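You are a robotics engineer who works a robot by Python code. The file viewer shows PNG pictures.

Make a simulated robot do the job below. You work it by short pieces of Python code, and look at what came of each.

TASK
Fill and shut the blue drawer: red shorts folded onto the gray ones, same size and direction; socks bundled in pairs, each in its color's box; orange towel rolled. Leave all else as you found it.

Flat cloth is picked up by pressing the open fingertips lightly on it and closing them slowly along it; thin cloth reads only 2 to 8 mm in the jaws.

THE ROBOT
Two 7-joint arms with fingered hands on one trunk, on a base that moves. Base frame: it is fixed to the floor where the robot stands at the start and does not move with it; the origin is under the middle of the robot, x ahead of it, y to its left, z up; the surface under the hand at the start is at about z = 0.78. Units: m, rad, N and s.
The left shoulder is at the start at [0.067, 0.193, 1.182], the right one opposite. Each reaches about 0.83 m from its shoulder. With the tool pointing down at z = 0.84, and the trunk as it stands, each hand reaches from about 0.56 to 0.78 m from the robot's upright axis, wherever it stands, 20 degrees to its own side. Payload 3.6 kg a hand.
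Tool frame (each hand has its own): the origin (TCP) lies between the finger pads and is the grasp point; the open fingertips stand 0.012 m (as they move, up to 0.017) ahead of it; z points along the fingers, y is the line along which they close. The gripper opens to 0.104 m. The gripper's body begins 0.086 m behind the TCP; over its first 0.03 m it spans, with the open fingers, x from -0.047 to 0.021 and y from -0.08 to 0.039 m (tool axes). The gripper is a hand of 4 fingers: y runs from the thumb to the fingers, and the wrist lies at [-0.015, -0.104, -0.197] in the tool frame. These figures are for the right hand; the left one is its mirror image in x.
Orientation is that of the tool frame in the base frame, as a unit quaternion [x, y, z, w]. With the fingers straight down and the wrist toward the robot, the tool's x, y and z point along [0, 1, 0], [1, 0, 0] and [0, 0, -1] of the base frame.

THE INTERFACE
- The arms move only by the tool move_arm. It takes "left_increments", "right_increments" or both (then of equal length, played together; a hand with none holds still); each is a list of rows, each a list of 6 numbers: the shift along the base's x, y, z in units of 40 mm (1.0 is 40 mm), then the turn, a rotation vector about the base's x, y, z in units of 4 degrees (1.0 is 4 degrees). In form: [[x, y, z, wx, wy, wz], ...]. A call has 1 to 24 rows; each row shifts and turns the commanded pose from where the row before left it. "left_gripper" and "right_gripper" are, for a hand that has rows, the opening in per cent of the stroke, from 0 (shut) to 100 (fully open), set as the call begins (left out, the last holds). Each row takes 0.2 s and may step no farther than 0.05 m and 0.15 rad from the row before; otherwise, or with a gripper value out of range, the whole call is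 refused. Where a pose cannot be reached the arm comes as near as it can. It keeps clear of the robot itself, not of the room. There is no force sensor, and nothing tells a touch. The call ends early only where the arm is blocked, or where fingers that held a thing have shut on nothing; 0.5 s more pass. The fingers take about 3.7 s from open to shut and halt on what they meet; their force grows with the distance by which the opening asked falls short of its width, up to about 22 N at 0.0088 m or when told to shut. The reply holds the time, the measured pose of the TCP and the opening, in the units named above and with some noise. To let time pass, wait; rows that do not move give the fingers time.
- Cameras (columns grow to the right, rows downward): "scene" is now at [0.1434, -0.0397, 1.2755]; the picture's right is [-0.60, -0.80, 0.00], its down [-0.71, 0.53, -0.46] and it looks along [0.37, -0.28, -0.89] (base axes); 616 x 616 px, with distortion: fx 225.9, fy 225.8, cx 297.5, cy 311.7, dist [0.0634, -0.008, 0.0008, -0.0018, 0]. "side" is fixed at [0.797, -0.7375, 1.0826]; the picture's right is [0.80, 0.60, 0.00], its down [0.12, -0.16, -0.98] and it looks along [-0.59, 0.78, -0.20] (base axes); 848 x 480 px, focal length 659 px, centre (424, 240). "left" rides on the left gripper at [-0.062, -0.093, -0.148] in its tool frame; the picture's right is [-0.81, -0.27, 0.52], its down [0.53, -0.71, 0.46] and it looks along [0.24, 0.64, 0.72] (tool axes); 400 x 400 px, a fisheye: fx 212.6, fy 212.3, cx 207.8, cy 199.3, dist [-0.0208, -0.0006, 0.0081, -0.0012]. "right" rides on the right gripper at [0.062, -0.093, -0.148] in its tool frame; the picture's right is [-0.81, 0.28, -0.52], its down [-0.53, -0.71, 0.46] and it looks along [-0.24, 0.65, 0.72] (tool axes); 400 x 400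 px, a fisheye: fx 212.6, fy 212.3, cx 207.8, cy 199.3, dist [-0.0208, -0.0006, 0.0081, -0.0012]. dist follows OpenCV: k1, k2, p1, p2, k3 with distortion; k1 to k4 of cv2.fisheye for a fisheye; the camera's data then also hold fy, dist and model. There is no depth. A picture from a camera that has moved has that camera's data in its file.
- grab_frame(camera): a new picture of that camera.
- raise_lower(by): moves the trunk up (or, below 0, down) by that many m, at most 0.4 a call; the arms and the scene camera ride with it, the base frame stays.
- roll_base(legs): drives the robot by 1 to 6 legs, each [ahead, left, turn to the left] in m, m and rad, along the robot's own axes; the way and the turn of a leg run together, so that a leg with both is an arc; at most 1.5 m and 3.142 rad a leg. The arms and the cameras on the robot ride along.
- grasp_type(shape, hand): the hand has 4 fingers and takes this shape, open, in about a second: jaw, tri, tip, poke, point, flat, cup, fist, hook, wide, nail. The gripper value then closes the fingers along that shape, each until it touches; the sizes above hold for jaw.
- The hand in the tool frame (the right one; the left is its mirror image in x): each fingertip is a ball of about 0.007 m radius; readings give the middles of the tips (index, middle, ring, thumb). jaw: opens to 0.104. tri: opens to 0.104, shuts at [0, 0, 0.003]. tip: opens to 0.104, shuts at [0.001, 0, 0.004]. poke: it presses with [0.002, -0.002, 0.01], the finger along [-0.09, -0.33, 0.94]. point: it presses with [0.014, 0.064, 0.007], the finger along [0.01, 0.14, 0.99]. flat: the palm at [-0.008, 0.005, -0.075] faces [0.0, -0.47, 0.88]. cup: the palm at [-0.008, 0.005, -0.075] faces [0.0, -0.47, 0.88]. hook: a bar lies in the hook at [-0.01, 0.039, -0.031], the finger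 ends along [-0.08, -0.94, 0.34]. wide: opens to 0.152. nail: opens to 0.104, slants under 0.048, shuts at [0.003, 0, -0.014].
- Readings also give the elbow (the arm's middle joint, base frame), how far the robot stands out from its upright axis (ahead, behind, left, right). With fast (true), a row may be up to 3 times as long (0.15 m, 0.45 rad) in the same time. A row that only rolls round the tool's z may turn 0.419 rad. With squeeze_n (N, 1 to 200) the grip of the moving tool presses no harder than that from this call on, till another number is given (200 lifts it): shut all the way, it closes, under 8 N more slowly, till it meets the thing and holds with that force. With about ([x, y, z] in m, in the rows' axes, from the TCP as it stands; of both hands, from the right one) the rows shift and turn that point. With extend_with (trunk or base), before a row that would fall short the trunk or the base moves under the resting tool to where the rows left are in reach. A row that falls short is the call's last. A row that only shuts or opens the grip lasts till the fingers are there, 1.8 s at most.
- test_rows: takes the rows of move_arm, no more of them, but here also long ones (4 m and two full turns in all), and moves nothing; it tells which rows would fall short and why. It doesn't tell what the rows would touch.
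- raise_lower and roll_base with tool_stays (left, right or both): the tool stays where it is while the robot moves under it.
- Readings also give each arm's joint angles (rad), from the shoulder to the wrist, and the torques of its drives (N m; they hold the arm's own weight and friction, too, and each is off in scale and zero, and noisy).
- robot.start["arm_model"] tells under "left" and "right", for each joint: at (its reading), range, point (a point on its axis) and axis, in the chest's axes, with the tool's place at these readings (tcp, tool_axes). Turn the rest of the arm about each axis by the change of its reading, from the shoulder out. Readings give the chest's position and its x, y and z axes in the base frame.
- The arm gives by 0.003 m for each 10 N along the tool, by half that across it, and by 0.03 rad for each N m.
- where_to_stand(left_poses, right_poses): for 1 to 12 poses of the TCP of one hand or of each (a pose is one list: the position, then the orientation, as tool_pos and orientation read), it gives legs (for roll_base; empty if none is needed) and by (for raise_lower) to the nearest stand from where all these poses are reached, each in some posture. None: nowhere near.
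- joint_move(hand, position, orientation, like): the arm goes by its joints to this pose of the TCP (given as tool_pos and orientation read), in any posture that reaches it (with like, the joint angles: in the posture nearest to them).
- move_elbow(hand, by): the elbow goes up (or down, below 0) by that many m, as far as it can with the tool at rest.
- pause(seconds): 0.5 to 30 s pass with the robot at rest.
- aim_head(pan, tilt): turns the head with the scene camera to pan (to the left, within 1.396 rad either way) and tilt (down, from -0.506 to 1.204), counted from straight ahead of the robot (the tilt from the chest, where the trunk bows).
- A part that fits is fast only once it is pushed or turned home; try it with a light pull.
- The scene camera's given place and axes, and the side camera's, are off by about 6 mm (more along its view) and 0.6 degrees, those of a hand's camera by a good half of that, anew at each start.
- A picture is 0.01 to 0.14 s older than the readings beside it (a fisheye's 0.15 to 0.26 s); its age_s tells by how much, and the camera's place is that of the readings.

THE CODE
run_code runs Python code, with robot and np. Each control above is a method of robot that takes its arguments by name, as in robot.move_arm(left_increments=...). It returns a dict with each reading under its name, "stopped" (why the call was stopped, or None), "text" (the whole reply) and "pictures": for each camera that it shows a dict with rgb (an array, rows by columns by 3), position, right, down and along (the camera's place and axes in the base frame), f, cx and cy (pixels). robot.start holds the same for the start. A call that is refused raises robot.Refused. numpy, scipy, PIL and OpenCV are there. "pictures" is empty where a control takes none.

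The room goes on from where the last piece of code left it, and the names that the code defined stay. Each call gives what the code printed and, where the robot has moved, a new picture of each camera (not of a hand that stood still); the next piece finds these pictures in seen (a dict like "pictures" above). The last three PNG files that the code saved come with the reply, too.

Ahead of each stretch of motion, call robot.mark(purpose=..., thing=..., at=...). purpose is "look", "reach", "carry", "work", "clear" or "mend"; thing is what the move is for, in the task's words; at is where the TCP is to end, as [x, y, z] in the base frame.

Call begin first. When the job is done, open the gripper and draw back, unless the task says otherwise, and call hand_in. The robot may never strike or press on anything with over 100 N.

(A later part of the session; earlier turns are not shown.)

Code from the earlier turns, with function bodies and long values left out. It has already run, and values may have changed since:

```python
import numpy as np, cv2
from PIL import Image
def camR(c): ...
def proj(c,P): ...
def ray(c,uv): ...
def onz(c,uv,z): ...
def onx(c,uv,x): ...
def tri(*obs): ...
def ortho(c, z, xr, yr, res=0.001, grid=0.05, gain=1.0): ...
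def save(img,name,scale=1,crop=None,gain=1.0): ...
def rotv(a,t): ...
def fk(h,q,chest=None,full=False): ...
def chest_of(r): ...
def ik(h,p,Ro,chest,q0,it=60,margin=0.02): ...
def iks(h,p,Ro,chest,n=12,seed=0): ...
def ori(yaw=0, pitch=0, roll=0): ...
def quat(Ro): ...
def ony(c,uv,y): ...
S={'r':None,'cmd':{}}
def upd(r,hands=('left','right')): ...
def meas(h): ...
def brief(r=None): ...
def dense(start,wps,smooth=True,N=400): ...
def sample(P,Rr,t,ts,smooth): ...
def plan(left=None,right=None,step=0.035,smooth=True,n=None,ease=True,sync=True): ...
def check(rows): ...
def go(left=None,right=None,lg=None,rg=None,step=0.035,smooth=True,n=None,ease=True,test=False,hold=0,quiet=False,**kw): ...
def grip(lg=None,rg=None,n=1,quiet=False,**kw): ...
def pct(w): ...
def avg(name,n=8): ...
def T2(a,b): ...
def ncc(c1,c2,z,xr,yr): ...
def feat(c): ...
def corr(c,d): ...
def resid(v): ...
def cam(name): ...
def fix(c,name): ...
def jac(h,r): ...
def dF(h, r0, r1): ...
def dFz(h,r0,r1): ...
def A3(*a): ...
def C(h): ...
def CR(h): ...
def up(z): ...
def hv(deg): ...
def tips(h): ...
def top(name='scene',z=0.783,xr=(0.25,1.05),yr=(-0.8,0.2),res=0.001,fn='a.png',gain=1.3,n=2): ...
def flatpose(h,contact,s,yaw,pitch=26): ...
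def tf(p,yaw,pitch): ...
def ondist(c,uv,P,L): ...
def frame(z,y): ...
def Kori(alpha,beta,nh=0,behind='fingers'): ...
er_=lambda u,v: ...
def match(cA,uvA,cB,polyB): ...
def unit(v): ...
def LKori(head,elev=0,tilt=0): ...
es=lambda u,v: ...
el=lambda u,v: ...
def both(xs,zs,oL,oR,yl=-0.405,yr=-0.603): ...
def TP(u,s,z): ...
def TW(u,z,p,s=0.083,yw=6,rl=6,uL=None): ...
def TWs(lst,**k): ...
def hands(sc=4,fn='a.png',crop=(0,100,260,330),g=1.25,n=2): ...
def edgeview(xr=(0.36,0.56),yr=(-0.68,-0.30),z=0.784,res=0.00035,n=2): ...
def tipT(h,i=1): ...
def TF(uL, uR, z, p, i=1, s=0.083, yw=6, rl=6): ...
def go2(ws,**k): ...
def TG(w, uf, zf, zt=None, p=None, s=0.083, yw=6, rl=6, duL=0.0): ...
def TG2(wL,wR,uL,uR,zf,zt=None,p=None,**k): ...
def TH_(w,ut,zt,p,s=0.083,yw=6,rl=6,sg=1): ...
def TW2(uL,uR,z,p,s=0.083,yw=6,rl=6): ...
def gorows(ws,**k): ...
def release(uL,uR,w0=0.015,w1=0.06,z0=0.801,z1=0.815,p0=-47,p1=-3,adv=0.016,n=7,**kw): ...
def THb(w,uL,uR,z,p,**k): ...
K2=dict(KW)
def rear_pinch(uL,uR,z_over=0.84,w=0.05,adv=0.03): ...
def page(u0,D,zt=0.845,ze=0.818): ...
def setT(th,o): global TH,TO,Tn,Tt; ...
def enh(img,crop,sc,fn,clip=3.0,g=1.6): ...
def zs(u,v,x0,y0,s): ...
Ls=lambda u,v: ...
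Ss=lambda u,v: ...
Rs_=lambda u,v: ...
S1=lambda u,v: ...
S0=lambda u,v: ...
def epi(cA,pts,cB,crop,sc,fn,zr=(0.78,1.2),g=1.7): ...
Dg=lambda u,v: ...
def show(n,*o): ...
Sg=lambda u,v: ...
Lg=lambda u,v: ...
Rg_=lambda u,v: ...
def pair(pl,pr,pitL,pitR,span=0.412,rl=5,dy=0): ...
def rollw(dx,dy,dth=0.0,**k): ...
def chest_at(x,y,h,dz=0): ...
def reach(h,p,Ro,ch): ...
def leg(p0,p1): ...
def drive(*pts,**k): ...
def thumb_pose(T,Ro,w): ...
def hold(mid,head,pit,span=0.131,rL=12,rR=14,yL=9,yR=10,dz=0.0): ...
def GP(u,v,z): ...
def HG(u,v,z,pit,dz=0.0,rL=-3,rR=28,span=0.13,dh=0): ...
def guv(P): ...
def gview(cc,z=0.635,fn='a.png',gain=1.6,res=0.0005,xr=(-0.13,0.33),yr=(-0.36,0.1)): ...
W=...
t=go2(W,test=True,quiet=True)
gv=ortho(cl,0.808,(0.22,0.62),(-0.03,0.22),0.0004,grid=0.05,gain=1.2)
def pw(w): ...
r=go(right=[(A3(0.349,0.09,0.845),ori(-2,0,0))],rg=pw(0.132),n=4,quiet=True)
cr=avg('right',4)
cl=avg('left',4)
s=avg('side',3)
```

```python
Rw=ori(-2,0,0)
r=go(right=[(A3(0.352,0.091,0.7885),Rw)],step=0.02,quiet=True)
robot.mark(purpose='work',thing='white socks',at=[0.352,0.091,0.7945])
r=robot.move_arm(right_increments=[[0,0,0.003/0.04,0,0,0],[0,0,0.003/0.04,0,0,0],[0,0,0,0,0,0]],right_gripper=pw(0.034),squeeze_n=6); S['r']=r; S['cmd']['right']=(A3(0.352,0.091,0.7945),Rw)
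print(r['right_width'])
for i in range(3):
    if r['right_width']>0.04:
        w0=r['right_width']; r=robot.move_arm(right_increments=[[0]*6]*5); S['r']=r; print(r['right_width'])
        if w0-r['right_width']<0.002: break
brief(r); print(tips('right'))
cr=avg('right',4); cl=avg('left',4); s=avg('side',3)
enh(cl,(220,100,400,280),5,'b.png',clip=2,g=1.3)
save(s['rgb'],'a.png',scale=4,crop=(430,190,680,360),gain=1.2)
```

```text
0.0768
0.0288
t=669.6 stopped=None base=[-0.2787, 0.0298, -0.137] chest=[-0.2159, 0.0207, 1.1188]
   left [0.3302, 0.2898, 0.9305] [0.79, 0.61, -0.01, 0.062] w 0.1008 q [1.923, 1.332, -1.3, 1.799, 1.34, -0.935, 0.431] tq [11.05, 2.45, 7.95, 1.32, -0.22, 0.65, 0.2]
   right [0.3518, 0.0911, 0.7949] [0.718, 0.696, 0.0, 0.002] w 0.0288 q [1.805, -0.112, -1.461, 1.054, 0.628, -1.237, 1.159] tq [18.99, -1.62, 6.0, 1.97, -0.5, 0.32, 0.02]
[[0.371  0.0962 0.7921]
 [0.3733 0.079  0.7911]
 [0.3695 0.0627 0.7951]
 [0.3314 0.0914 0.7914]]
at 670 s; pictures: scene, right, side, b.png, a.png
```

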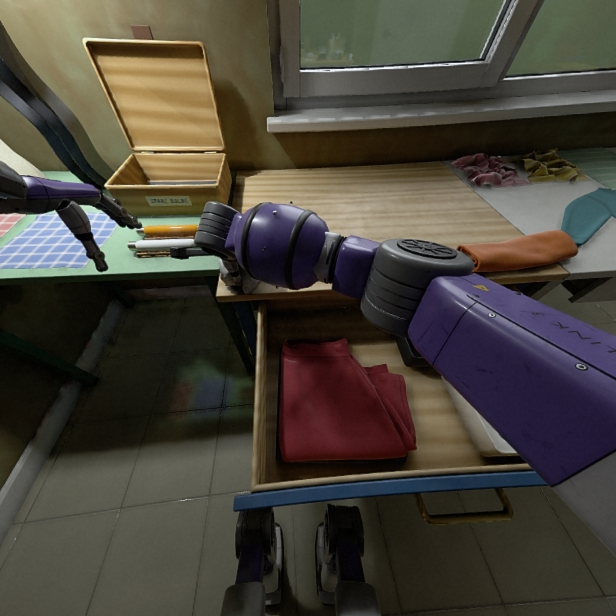

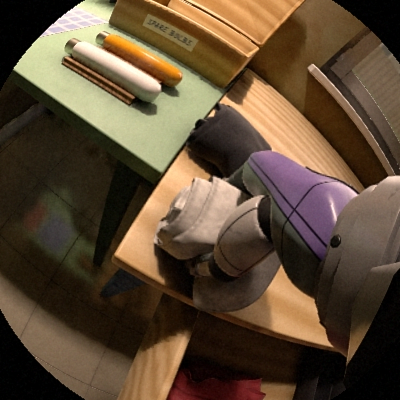

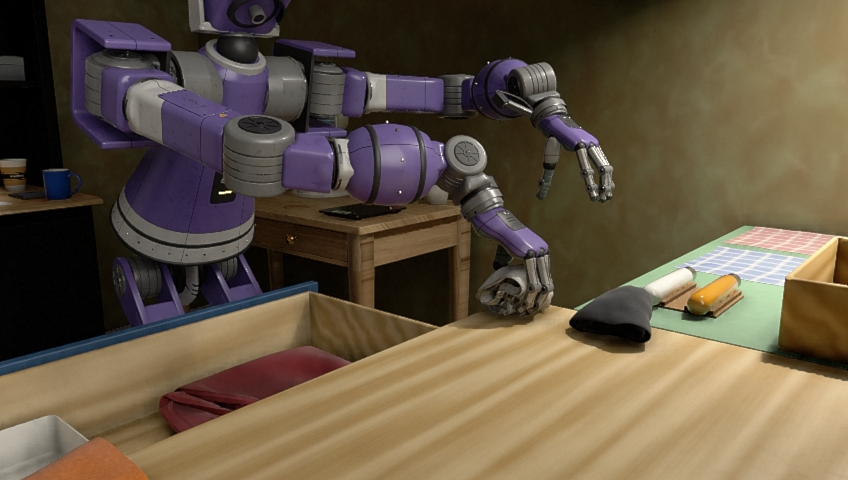

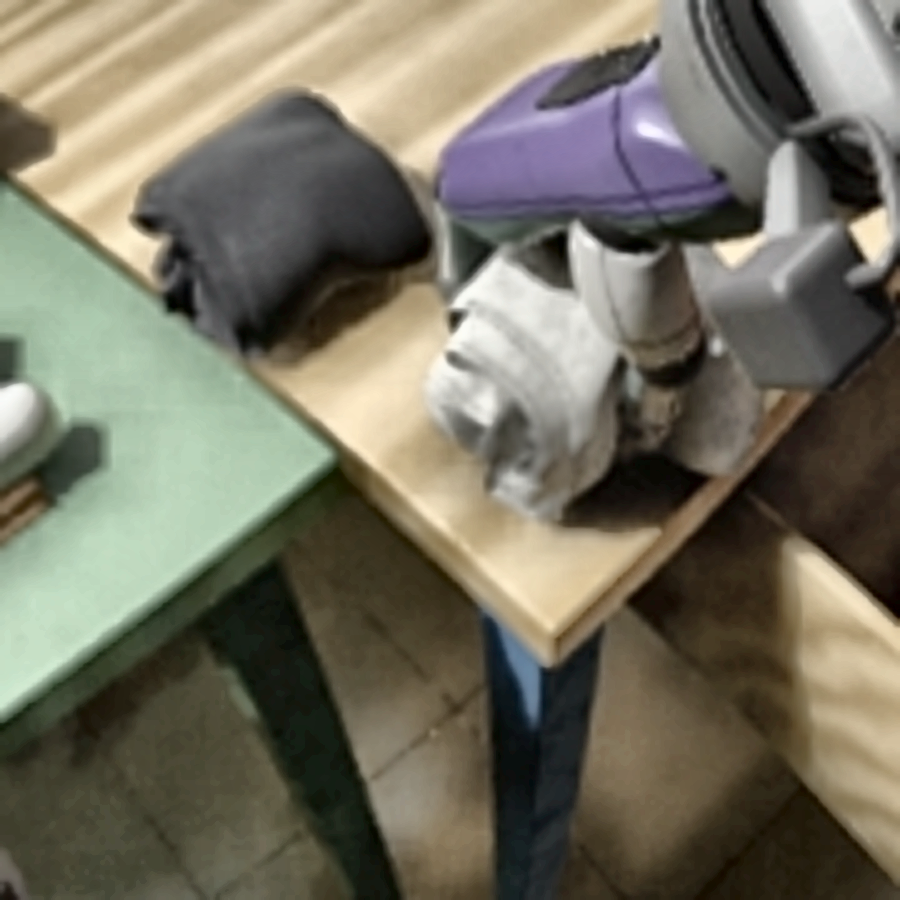

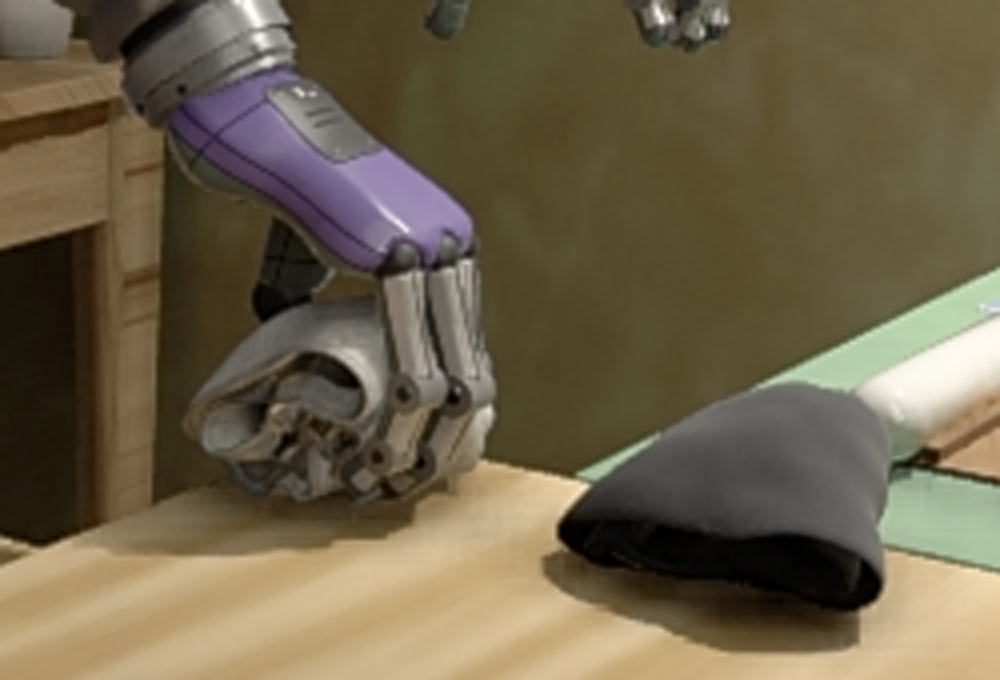

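```python
robot.mark(purpose='reach',thing='black socks',at=[0.496,0.089,0.79])
r=robot.grasp_type(shape='wide',hand='left'); S['r']=r
Rb=ori(-3,0,0)
W=[[(A3(0.40,0.27,0.925),ori(-12,4,-3)),(A3(0.345,0.08,0.855),ori(-2,0,0))],
   [(A3(0.47,0.17,0.90),ori(-6,2,0)),(A3(0.26,-0.07,0.885),ori(-5,0,0))],
   [(A3(0.495,0.09,0.85),Rb),(A3(0.18,-0.19,0.885),ori(-8,0,0))]]
t=go2(W,test=True,quiet=True)
if 'every row' in t['text']:
    r=go2(W,lg=pw(0.138),step=0.033,quiet=True); brief(r); print(tips('left'))
    cr=avg('right',4); cl=avg('left',6); s=avg('side',3)
    gv=ortho(cl,0.808,(0.38,0.66),(-0.03,0.22),0.0004,grid=0.05,gain=1.5); Image.fromarray(gv).save('b.png')
    save(s['rgb'],'a.png',scale=4,crop=(500,190,750,360),gain=1.2)
else: print(t['text'])
```

```text
rows 12 every row is in reach
left fingertips at the last pose, as now bent (base frame): [[0.576, 0.08, 0.863], [0.578, 0.096, 0.863], [0.578, 0.113, 0.865], [0.412, 0.094, 0.864]]
right fingertips at the last pose, as now bent (base frame): [[0.199, -0.187, 0.882], [0.197, -0.204, 0.882], [0.189, -0.22, 0.885], [0.158, -0.187, 0.883]]
t=674.5 stopped=None base=[-0.2787, 0.0298, -0.137] chest=[-0.2159, 0.0206, 1.1186]
   left [0.4948, 0.0899, 0.8504] [0.725, 0.688, 0.0, -0.001] w 0.1402 q [1.96, 0.34, -1.388, 0.796, 0.998, -1.002, 0.642] tq [19.49, 0.81, 5.35, 2.06, -0.35, 0.49, 0.2]
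   right [0.1804, -0.1907, 0.8854] [0.753, 0.658, 0.001, 0.0] w 0.0243 q [1.817, 0.983, -1.309, 2.29, 0.82, -1.482, 1.267] tq [12.35, 1.81, 7.28, 0.62, -0.5, 0.33, -0.02]
[[0.57   0.0806 0.8583]
 [0.5723 0.0969 0.8571]
 [0.5717 0.1135 0.8611]
 [0.418  0.0945 0.8594]]
at 675 s; pictures: scene, right, left, side, b.png, a.png
```

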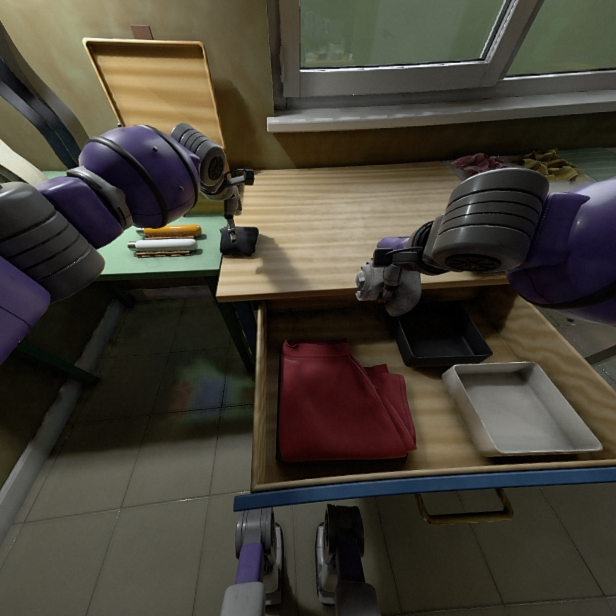

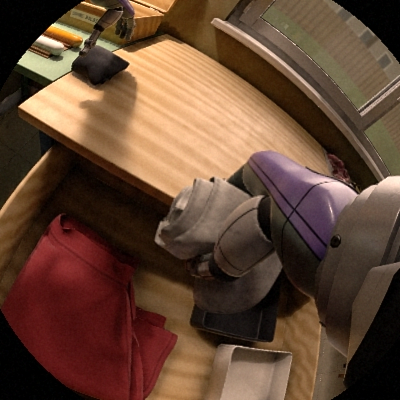

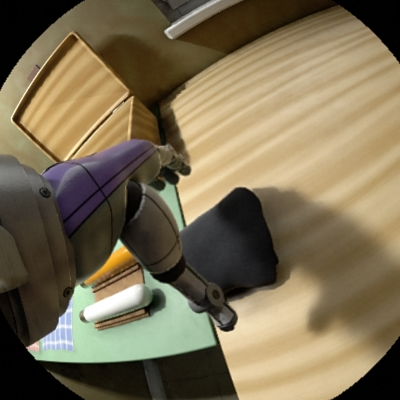

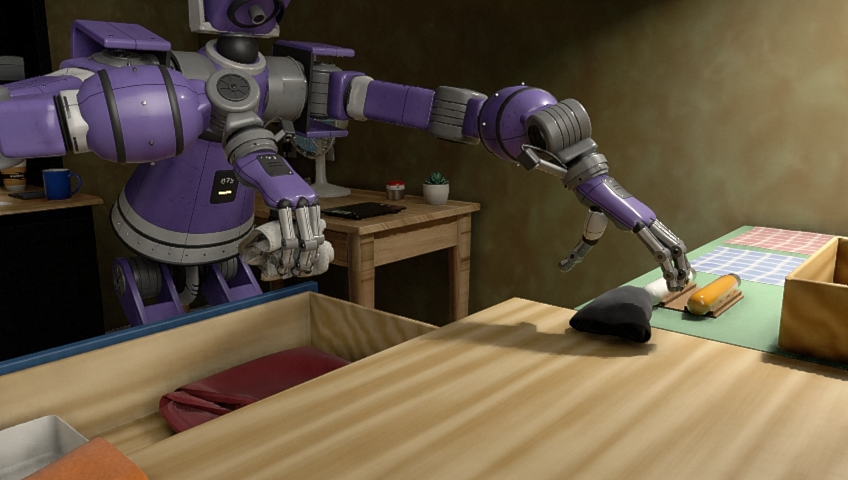

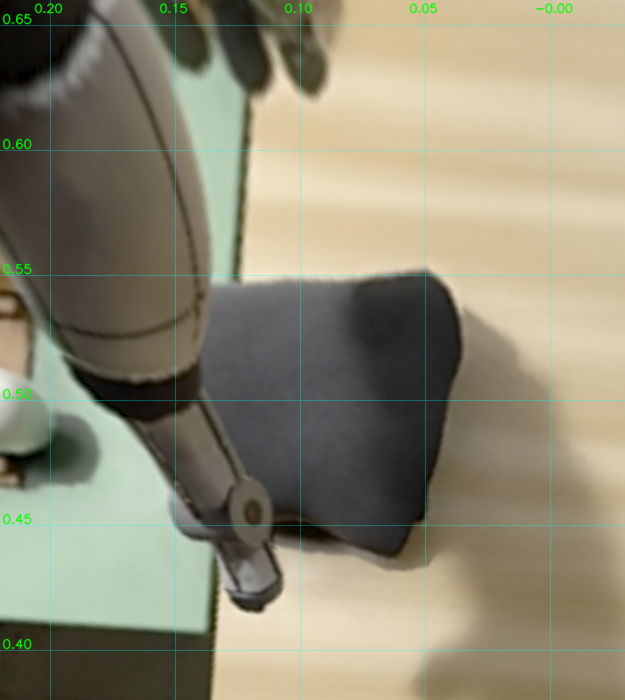

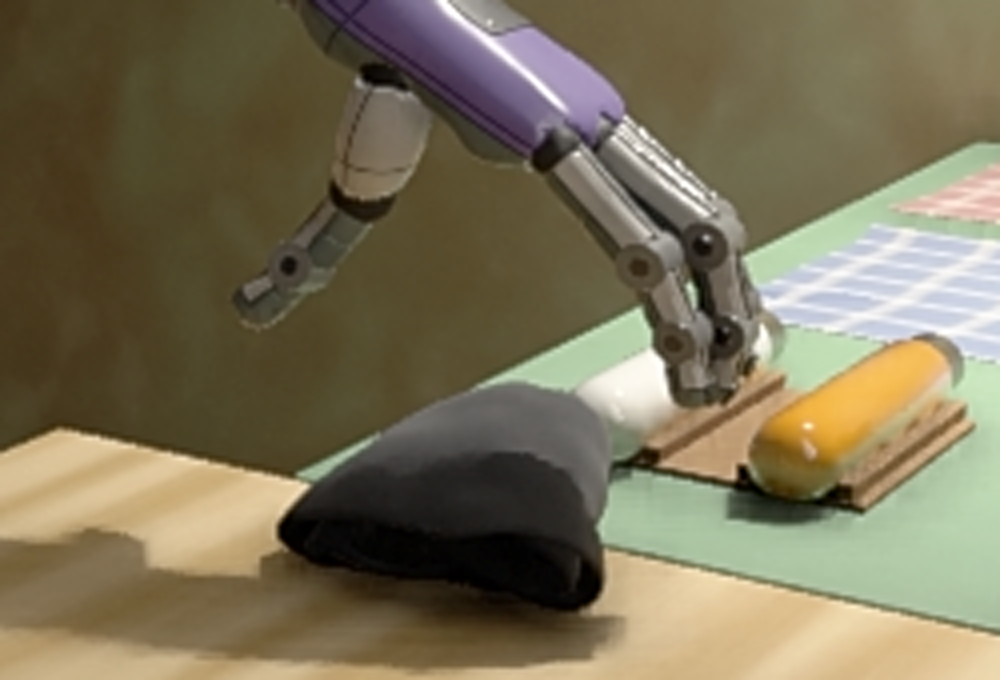

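```python
r=go(left=[(A3(0.497,0.089,0.788),Rb)],step=0.022,quiet=True)
robot.mark(purpose='work',thing='black socks',at=[0.497,0.089,0.7945])
r=robot.move_arm(left_increments=[[0,0,0.003/0.04,0,0,0],[0,0,0.0035/0.04,0,0,0]]+[[0]*6]*6,left_gripper=pw(0.04),squeeze_n=6); S['r']=r; S['cmd']['left']=(A3(0.497,0.089,0.7945),Rb)
brief(r); print(tips('left'))
cl=avg('left',4); s=avg('side',3)
enh(cl,(130,140,310,320),5,'b.png',clip=2,g=1.5)
save(s['rgb'],'a.png',scale=4,crop=(500,190,750,360),gain=1.5)
```

```text
t=677.6 stopped=None base=[-0.2787, 0.0298, -0.137] chest=[-0.2158, 0.0206, 1.1182]
   left [0.4969, 0.0888, 0.7948] [0.725, 0.688, 0.0, -0.001] w 0.041 q [1.89, 0.279, -1.429, 0.663, 1.007, -0.874, 0.62] tq [19.86, 0.41, 4.32, 1.93, -0.32, 0.49, 0.19]
   right [0.1803, -0.1908, 0.8853] [0.753, 0.658, 0.001, 0.0] w 0.0243 q [1.85, 0.988, -1.344, 2.29, 0.827, -1.468, 1.279] tq [12.87, 1.3, 7.12, 0.61, -0.56, 0.21, 0.01]
[[0.5199 0.0813 0.7908]
 [0.5222 0.0987 0.7912]
 [0.5202 0.1144 0.795 ]
 [0.4664 0.0901 0.7915]]
at 678 s; pictures: scene, left, side, b.png, a.png
```

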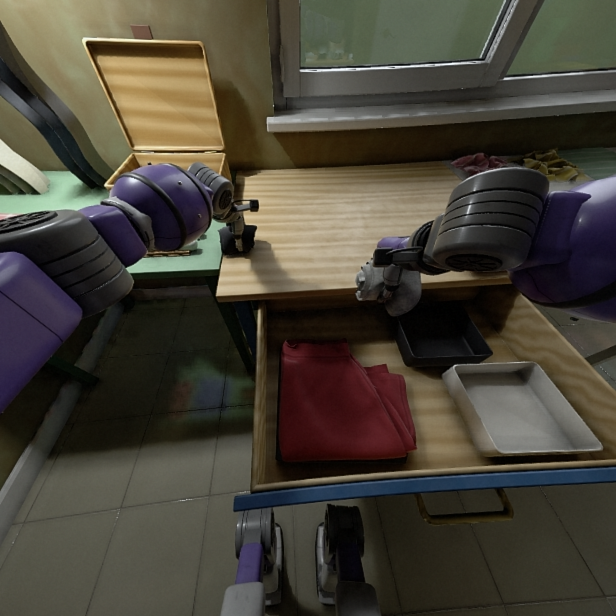

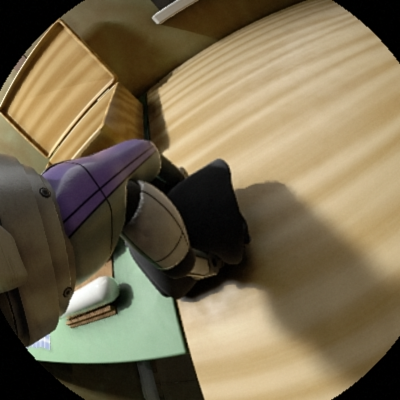

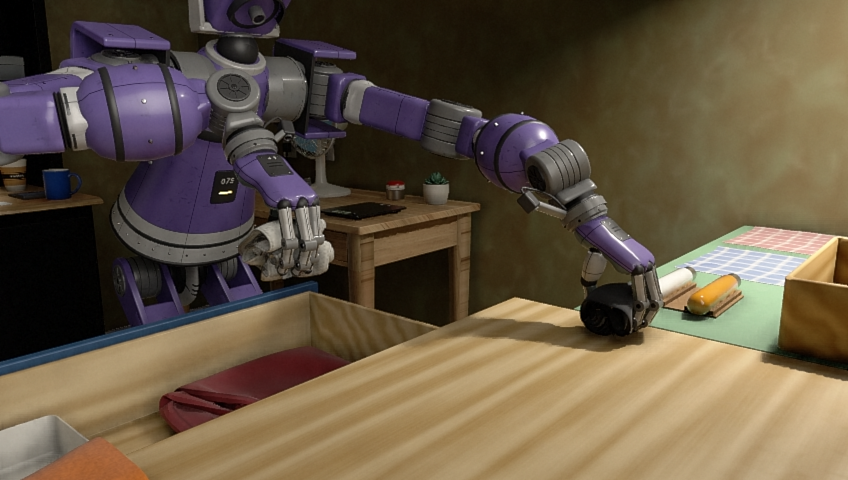

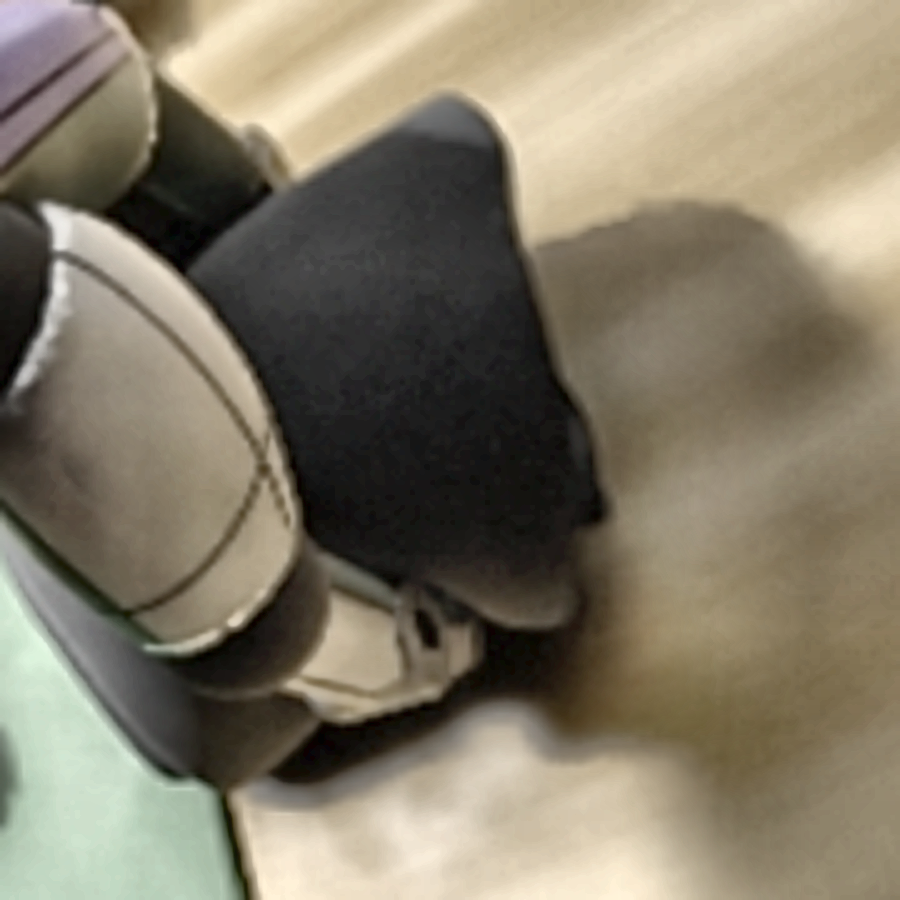

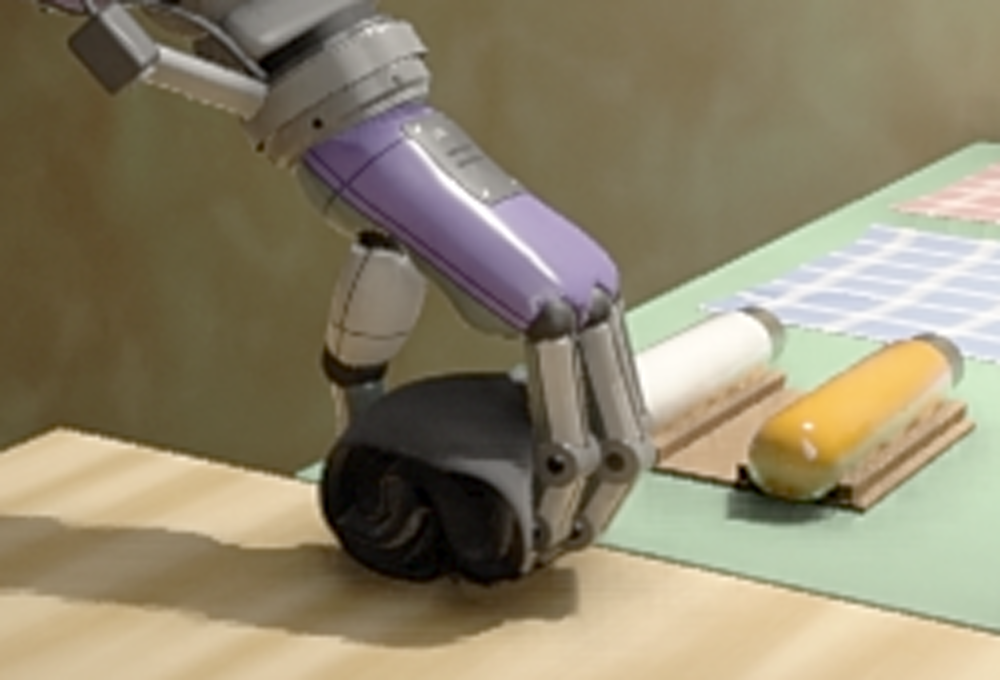

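```python
c=avg('scene',8)
gv=ortho(c,0.68,(-0.2,0.4),(-0.75,-0.2),0.0006,grid=0.05,gain=2.0); Image.fromarray(gv).save('a.png')
for (bx,by,bh) in [(-0.36,-0.42,-12),(-0.34,-0.46,-10),(-0.33,-0.50,-7.8)]:
    ch=chest_at(bx,by,np.radians(bh))
    print(bx,by,bh)
    for h,p,Ro in [('right',(0.005,-0.49,0.63),ori(-3,-10)),('right',(0.02,-0.49,0.78),ori(-3,-10)),('left',(0.19,-0.42,0.63),ori(-8,5)),('left',(0.33,-0.565,0.79),ori(-12,0,-10)),('right',(0.32,-0.725,0.79),ori(4,0,10))]:
        a=reach(h,p,Ro,ch); print('   ',h,p,a[0],a[2],a[1])
print(K2)
```

```text
-0.36 -0.42 -12
    right (0.005, -0.49, 0.63) 0.0 0.58 [ 1.41  0.44 -1.73  1.93  0.3  -1.38  1.54]
    right (0.02, -0.49, 0.78) 0.0 0.3 [ 1.68  0.45 -1.56  2.22  0.65 -1.66  1.54]
    left (0.19, -0.42, 0.63) 0.0 0.86 [ 1.47  0.63 -1.64  1.66  0.16 -1.07  1.6 ]
    left (0.33, -0.565, 0.79) 0.0 0.63 [ 1.84  0.22 -1.45  1.01  0.88 -0.92  1.01]
    right (0.32, -0.725, 0.79) 0.0 0.75 [ 1.82  0.44 -1.33  0.79  1.45 -0.79  0.04]
-0.34 -0.46 -10
    right (0.005, -0.49, 0.63) 0.0001 0.53 [ 1.38  0.36 -1.76  1.94  0.27 -1.47  1.63]
    right (0.02, -0.49, 0.78) 0.0 0.25 [ 1.65  0.35 -1.59  2.23  0.63 -1.76  1.66]
    left (0.19, -0.42, 0.63) 0.0 0.76 [ 1.43  0.72 -1.64  1.75  0.11 -1.06  1.59]
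    left (0.33, -0.565, 0.79) 0.0 0.74 [ 1.82  0.34 -1.46  1.22  0.84 -0.95  1.07]
    right (0.32, -0.725, 0.79) 0.0 0.97 [ 1.8   0.57 -1.38  1.1   1.27 -0.79  0.36]
-0.33 -0.5 -7.8
    right (0.005, -0.49, 0.63) 0.0 0.47 [ 1.36  0.27 -1.77  1.91  0.26 -1.54  1.7 ]
    right (0.02, -0.49, 0.78) 0.0001 0.18 [ 1.64  0.25 -1.6   2.2   0.62 -1.83  1.74]
    left (0.19, -0.42, 0.63) 0.0001 0.72 [ 1.41  0.79 -1.63  1.8   0.09 -1.    1.56]
    left (0.33, -0.565, 0.79) 0.0 0.81 [ 1.81  0.41 -1.46  1.32  0.84 -0.96  1.06]
    right (0.32, -0.725, 0.79) 0.0 1.02 [ 1.78  0.62 -1.39  1.27  1.13 -0.82  0.57]
{'s': 0.074, 'yw': 8, 'rl': 10}
at 678 s; pictures: a.png
```

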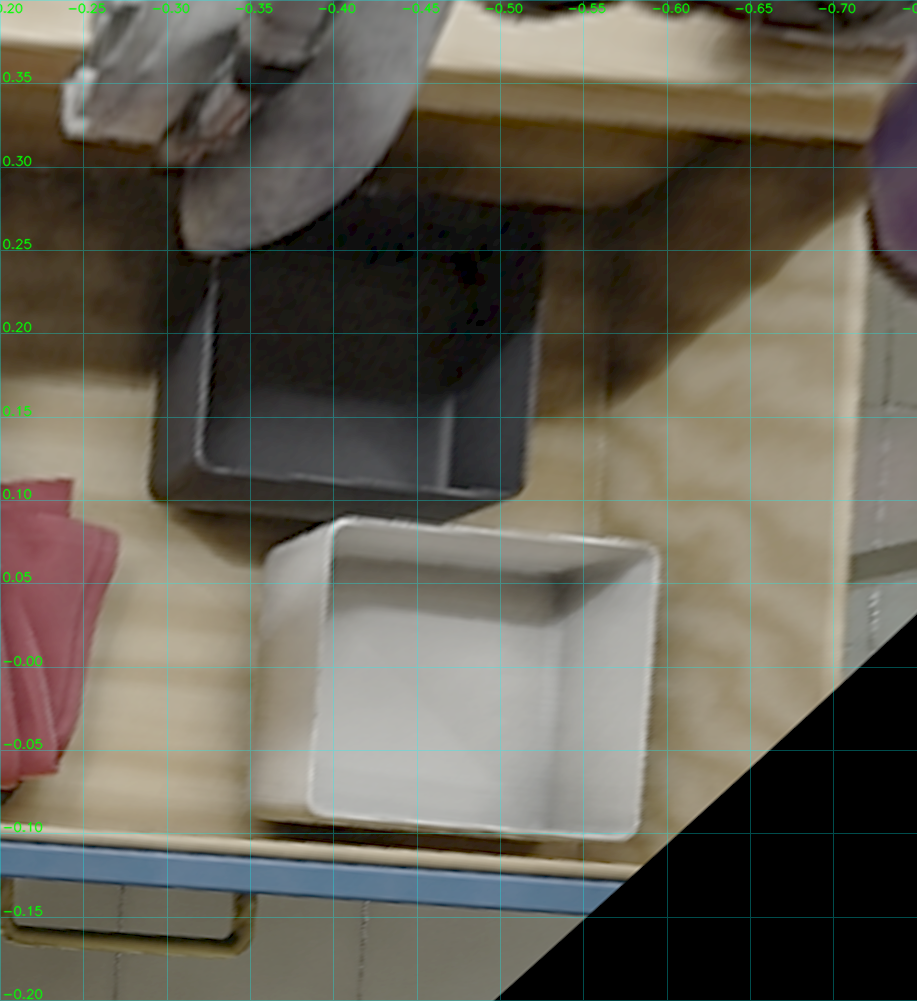

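```python
robot.mark(purpose='carry',thing='black socks',at=[0.23,-0.30,0.885])
r=go(left=[(A3(0.488,0.092,0.85),Rb),(A3(0.39,0.15,0.885),ori(-5,3,0)),(A3(0.28,0.20,0.885),ori(-6,4,0))],step=0.035,quiet=True); brief(r)
robot.mark(purpose='carry',thing='white socks',at=[-0.005,-0.487,0.63])
r=drive((-0.35,-0.44,-11))
Rw2=ori(-3.5,-10,0)
r=go(right=[(A3(0.035,-0.54,0.83),ori(-5,-8,0)),(A3(0.003,-0.485,0.735),Rw2)],step=0.035,quiet=True); brief(r)
c=avg('scene',4); cr=avg('right',4)
gv=ortho(cr,0.68,(-0.2,0.2),(-0.7,-0.3),0.0005,grid=0.05,gain=1.3); Image.fromarray(gv).save('a.png')
```

```text
t=680.4 stopped=None base=[-0.2787, 0.0298, -0.137] chest=[-0.2156, 0.0206, 1.1176]
   left [0.2805, 0.1998, 0.8852] [0.743, 0.669, 0.024, 0.029] w 0.0189 q [1.904, 1.201, -1.419, 2.147, 0.838, -1.182, 1.107] tq [11.59, 1.56, 7.91, 1.05, -0.59, 0.24, 0.14]
   right [0.1804, -0.1909, 0.8852] [0.753, 0.658, 0.002, 0.0] w 0.0243 q [1.852, 0.988, -1.344, 2.292, 0.829, -1.468, 1.279] tq [13.05, 0.9, 6.87, 0.76, -0.6, 0.18, 0.04]
t=691.3 stopped=None base=[-0.3525, -0.4395, -0.194] chest=[-0.2887, -0.4536, 1.1177]
   left [0.2163, -0.3012, 0.8852] [0.761, 0.648, 0.022, 0.029] w 0.0182 q [1.904, 1.201, -1.419, 2.147, 0.841, -1.182, 1.103] tq [11.17, 2.0, 7.69, 1.66, -0.66, 0.22, 0.18]
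   right [0.0953, -0.6859, 0.8853] [0.771, 0.637, 0.002, 0.0] w 0.0243 q [1.852, 0.986, -1.344, 2.292, 0.829, -1.47, 1.281] tq [13.2, 1.27, 7.1, 0.39, -0.55, 0.35, 0.02]
t=693.5 stopped=None base=[-0.3525, -0.4397, -0.194] chest=[-0.2887, -0.4532, 1.1183]
   left [0.2163, -0.3008, 0.8851] [0.761, 0.648, 0.022, 0.029] w 0.0182 q [1.902, 1.201, -1.421, 2.145, 0.84, -1.18, 1.105] tq [10.75, 1.66, 7.63, 1.3, -0.63, 0.36, 0.19]
   right [0.0021, -0.4844, 0.7347] [0.726, 0.682, -0.06, -0.062] w 0.024 q [1.593, 0.389, -1.681, 2.192, 0.511, -1.663, 1.656] tq [12.77, -0.11, 6.26, 3.29, -0.5, 0.08, 0.06]
at 694 s; pictures: scene, right, left, side, a.png
```

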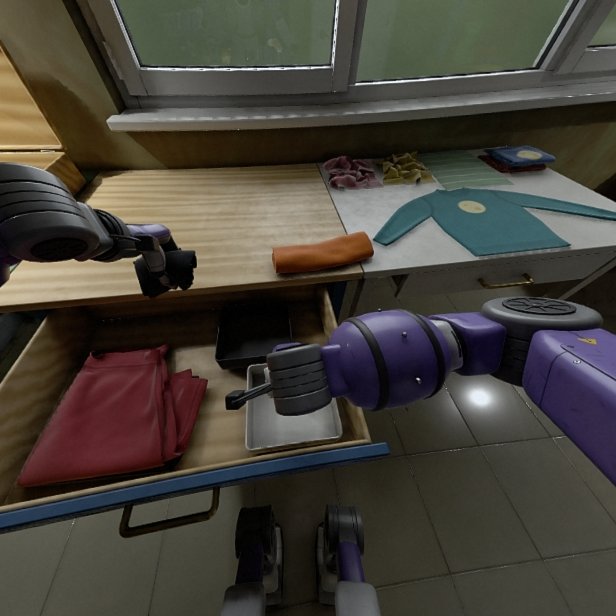

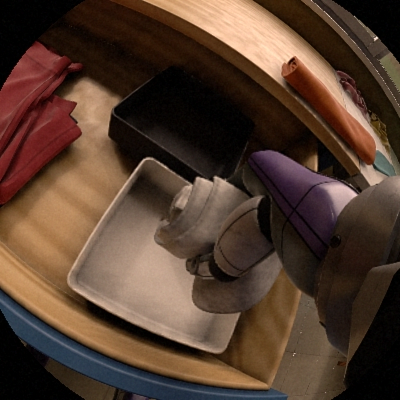

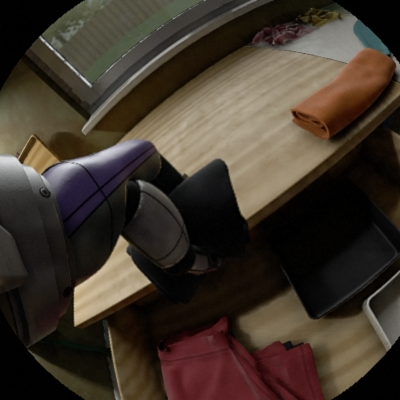

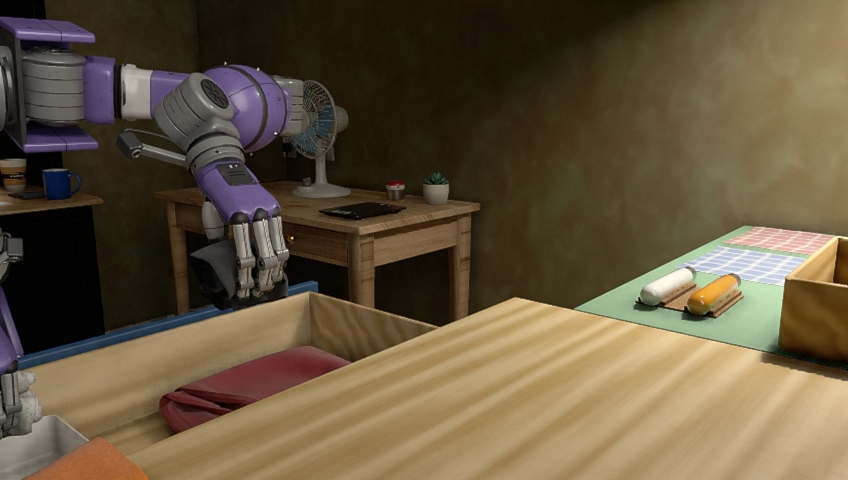

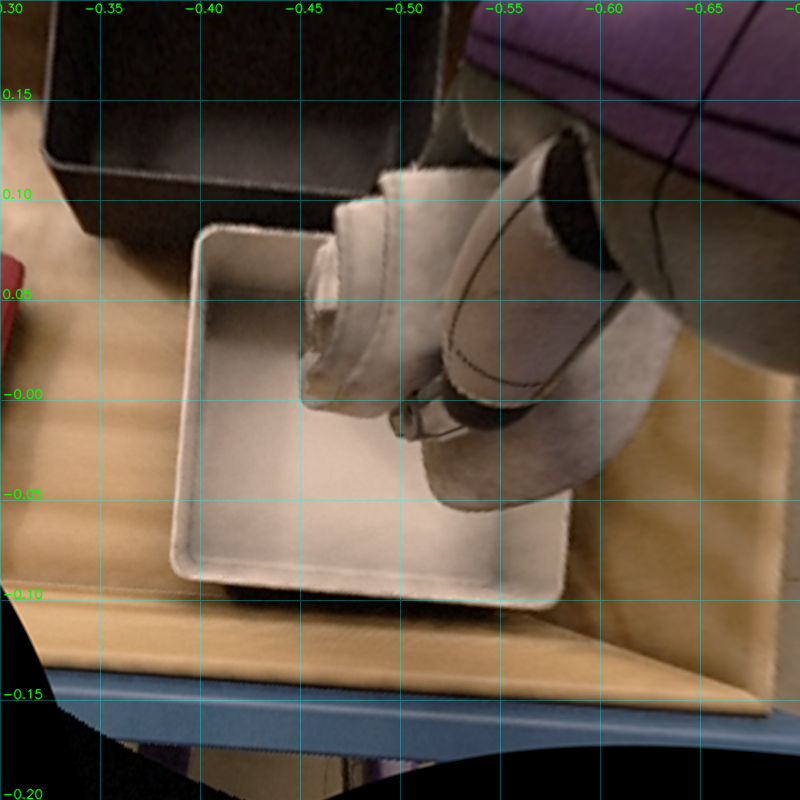

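```python
brief(S['r'])
print({k:np.round(v[0],3) for k,v in S['cmd'].items()})
cr=avg('right',3); c=avg('scene',3)
print(cr['position'])
save(c['rgb'],'a.png',scale=1.4,gain=1.4); save(cr['rgb'],'b.png',scale=2,gain=1.3)
```

```text
t=693.5 stopped=None base=[-0.3525, -0.4397, -0.194] chest=[-0.2887, -0.4532, 1.1183]
   left [0.2163, -0.3008, 0.8851] [0.761, 0.648, 0.022, 0.029] w 0.0182 q [1.902, 1.201, -1.421, 2.145, 0.84, -1.18, 1.105] tq [10.75, 1.66, 7.63, 1.3, -0.63, 0.36, 0.19]
   right [0.0021, -0.4844, 0.7347] [0.726, 0.682, -0.06, -0.062] w 0.024 q [1.593, 0.389, -1.681, 2.192, 0.511, -1.663, 1.656] tq [12.77, -0.11, 6.26, 3.29, -0.5, 0.08, 0.06]
{'left': array([ 0.216, -0.301,  0.885]), 'right': array([ 0.003, -0.485,  0.735])}
[-0.05805319 -0.418339    0.90290659]
at 694 s; pictures: a.png, b.png
```

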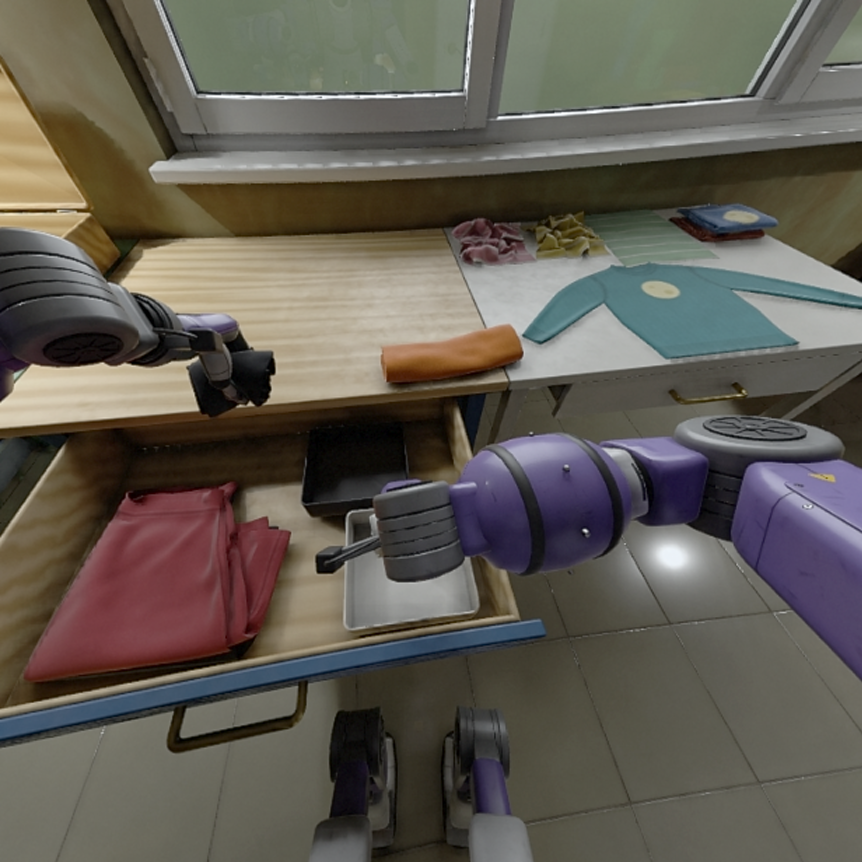

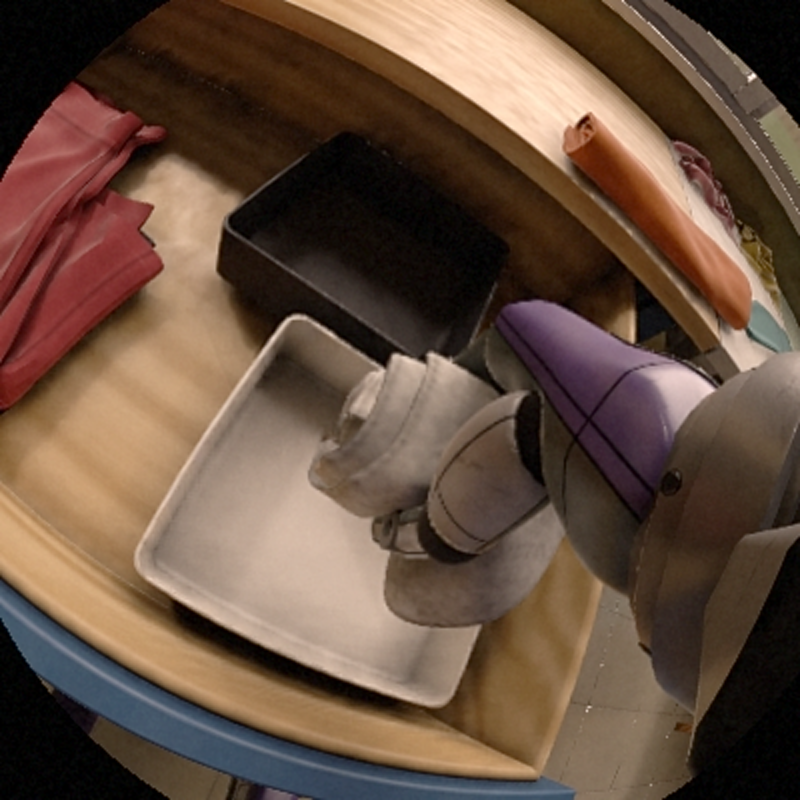

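```python
robot.mark(purpose='carry',thing='white socks',at=[-0.008,-0.484,0.635])
Rw3=ori(-3.5,-7,0)
t=go(right=[(A3(-0.008,-0.484,0.634),Rw3)],test=True,quiet=True)
if 'every row' in t['text']:
    r=go(right=[(A3(-0.008,-0.484,0.634),Rw3)],step=0.022,quiet=True)
    robot.mark(purpose='clear',thing='white socks',at=[-0.004,-0.486,0.76])
    r=go(right=[(A3(-0.008,-0.484,0.641),Rw3)],n=7,rg=pw(0.098),quiet=True); print(r['right_width'])
    r=go(right=[(A3(-0.008,-0.484,0.69),Rw3),(A3(0.0,-0.49,0.76),ori(-3.5,-9,0))],step=0.02,quiet=True); brief(r)
    cr=avg('right',6); enh(cr,(60,170,280,390),4.5,'a.png',clip=2,g=1.3)
else: print(t['text'])
```

```text
rows 3 every row is in reach
right fingertips at the last pose, as now bent (base frame): [[0.01, -0.478, 0.628], [0.009, -0.495, 0.628], [0.003, -0.512, 0.631], [-0.03, -0.482, 0.634]]
0.0966
t=699.4 stopped=None base=[-0.3525, -0.4397, -0.194] chest=[-0.2887, -0.4532, 1.1181]
   left [0.2163, -0.3009, 0.8851] [0.761, 0.648, 0.022, 0.029] w 0.0182 q [1.902, 1.201, -1.419, 2.145, 0.84, -1.182, 1.105] tq [10.96, 2.07, 7.69, 1.37, -0.64, 0.28, 0.2]
   right [-0.0003, -0.4899, 0.7603] [0.726, 0.683, -0.054, -0.055] w 0.097 q [1.611, 0.403, -1.634, 2.265, 0.536, -1.733, 1.651] tq [12.43, -0.35, 5.84, 2.98, -0.43, -0.09, 0.02]
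at 699 s; pictures: scene, right, side, a.png
```

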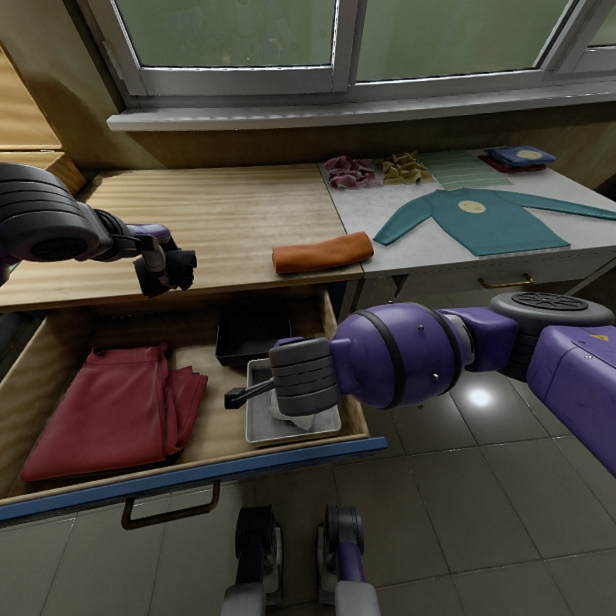

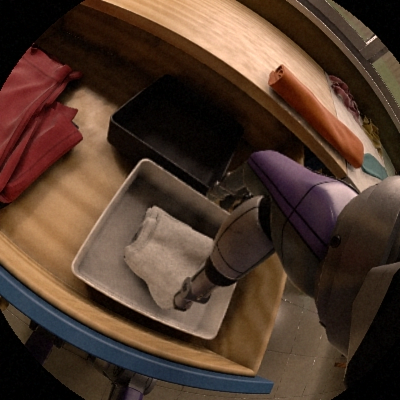

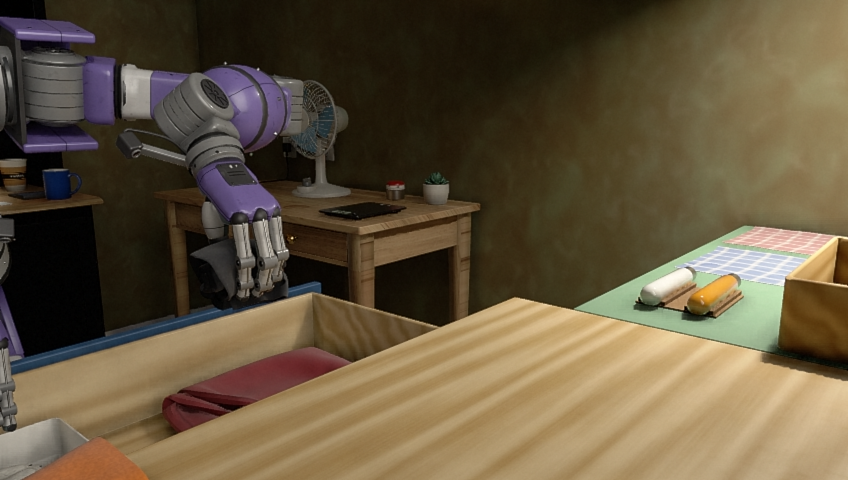

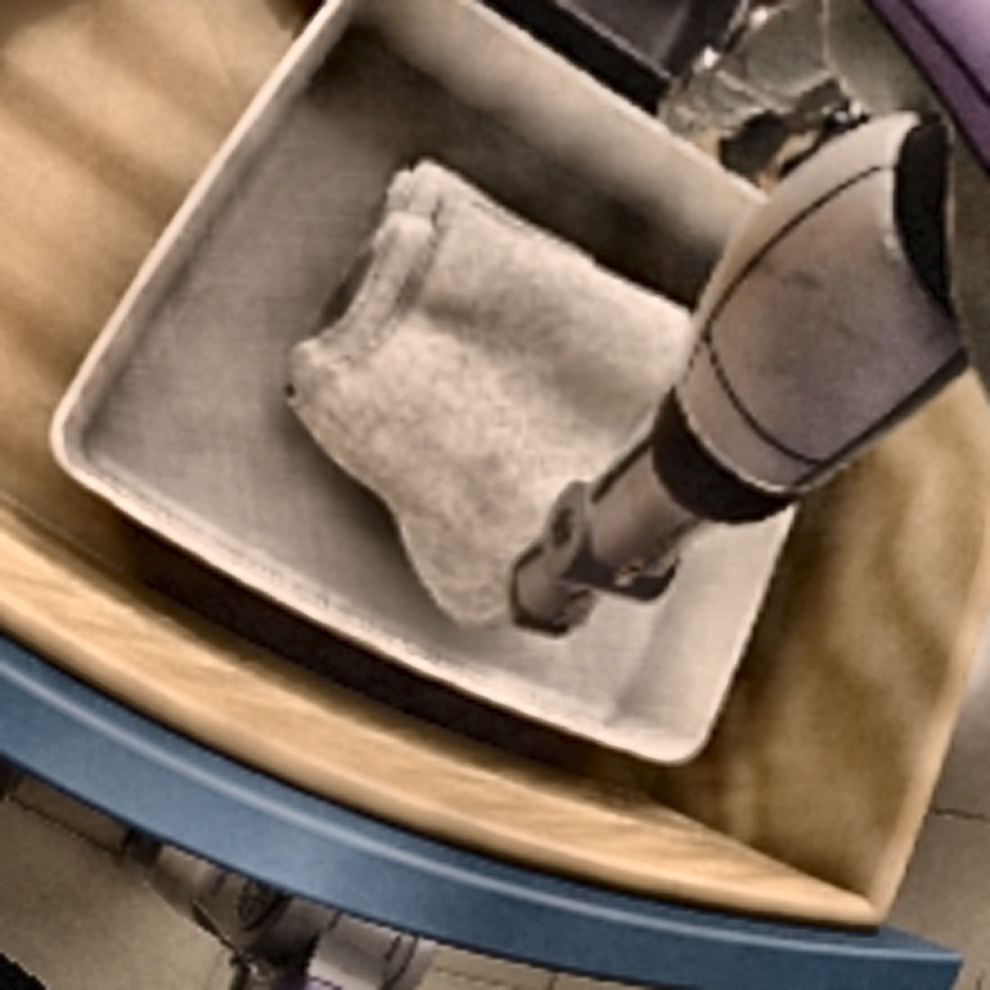

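```python
c=avg('scene',8); cr=avg('right',8); cl=avg('left',8)
gv=ortho(cr,0.68,(-0.15,0.37),(-0.66,-0.26),0.0005,grid=0.05,gain=2.2); Image.fromarray(gv).save('a.png')
gv=ortho(c,0.68,(-0.15,0.37),(-0.66,-0.26),0.0005,grid=0.05,gain=2.4); Image.fromarray(gv).save('b.png')
gv=ortho(c,0.81,(0.2,0.5),(-0.9,-0.4),0.0005,grid=0.05,gain=1.4); Image.fromarray(gv).save('c.png')
```

```text
at 699 s; pictures: a.png, b.png, c.png
```

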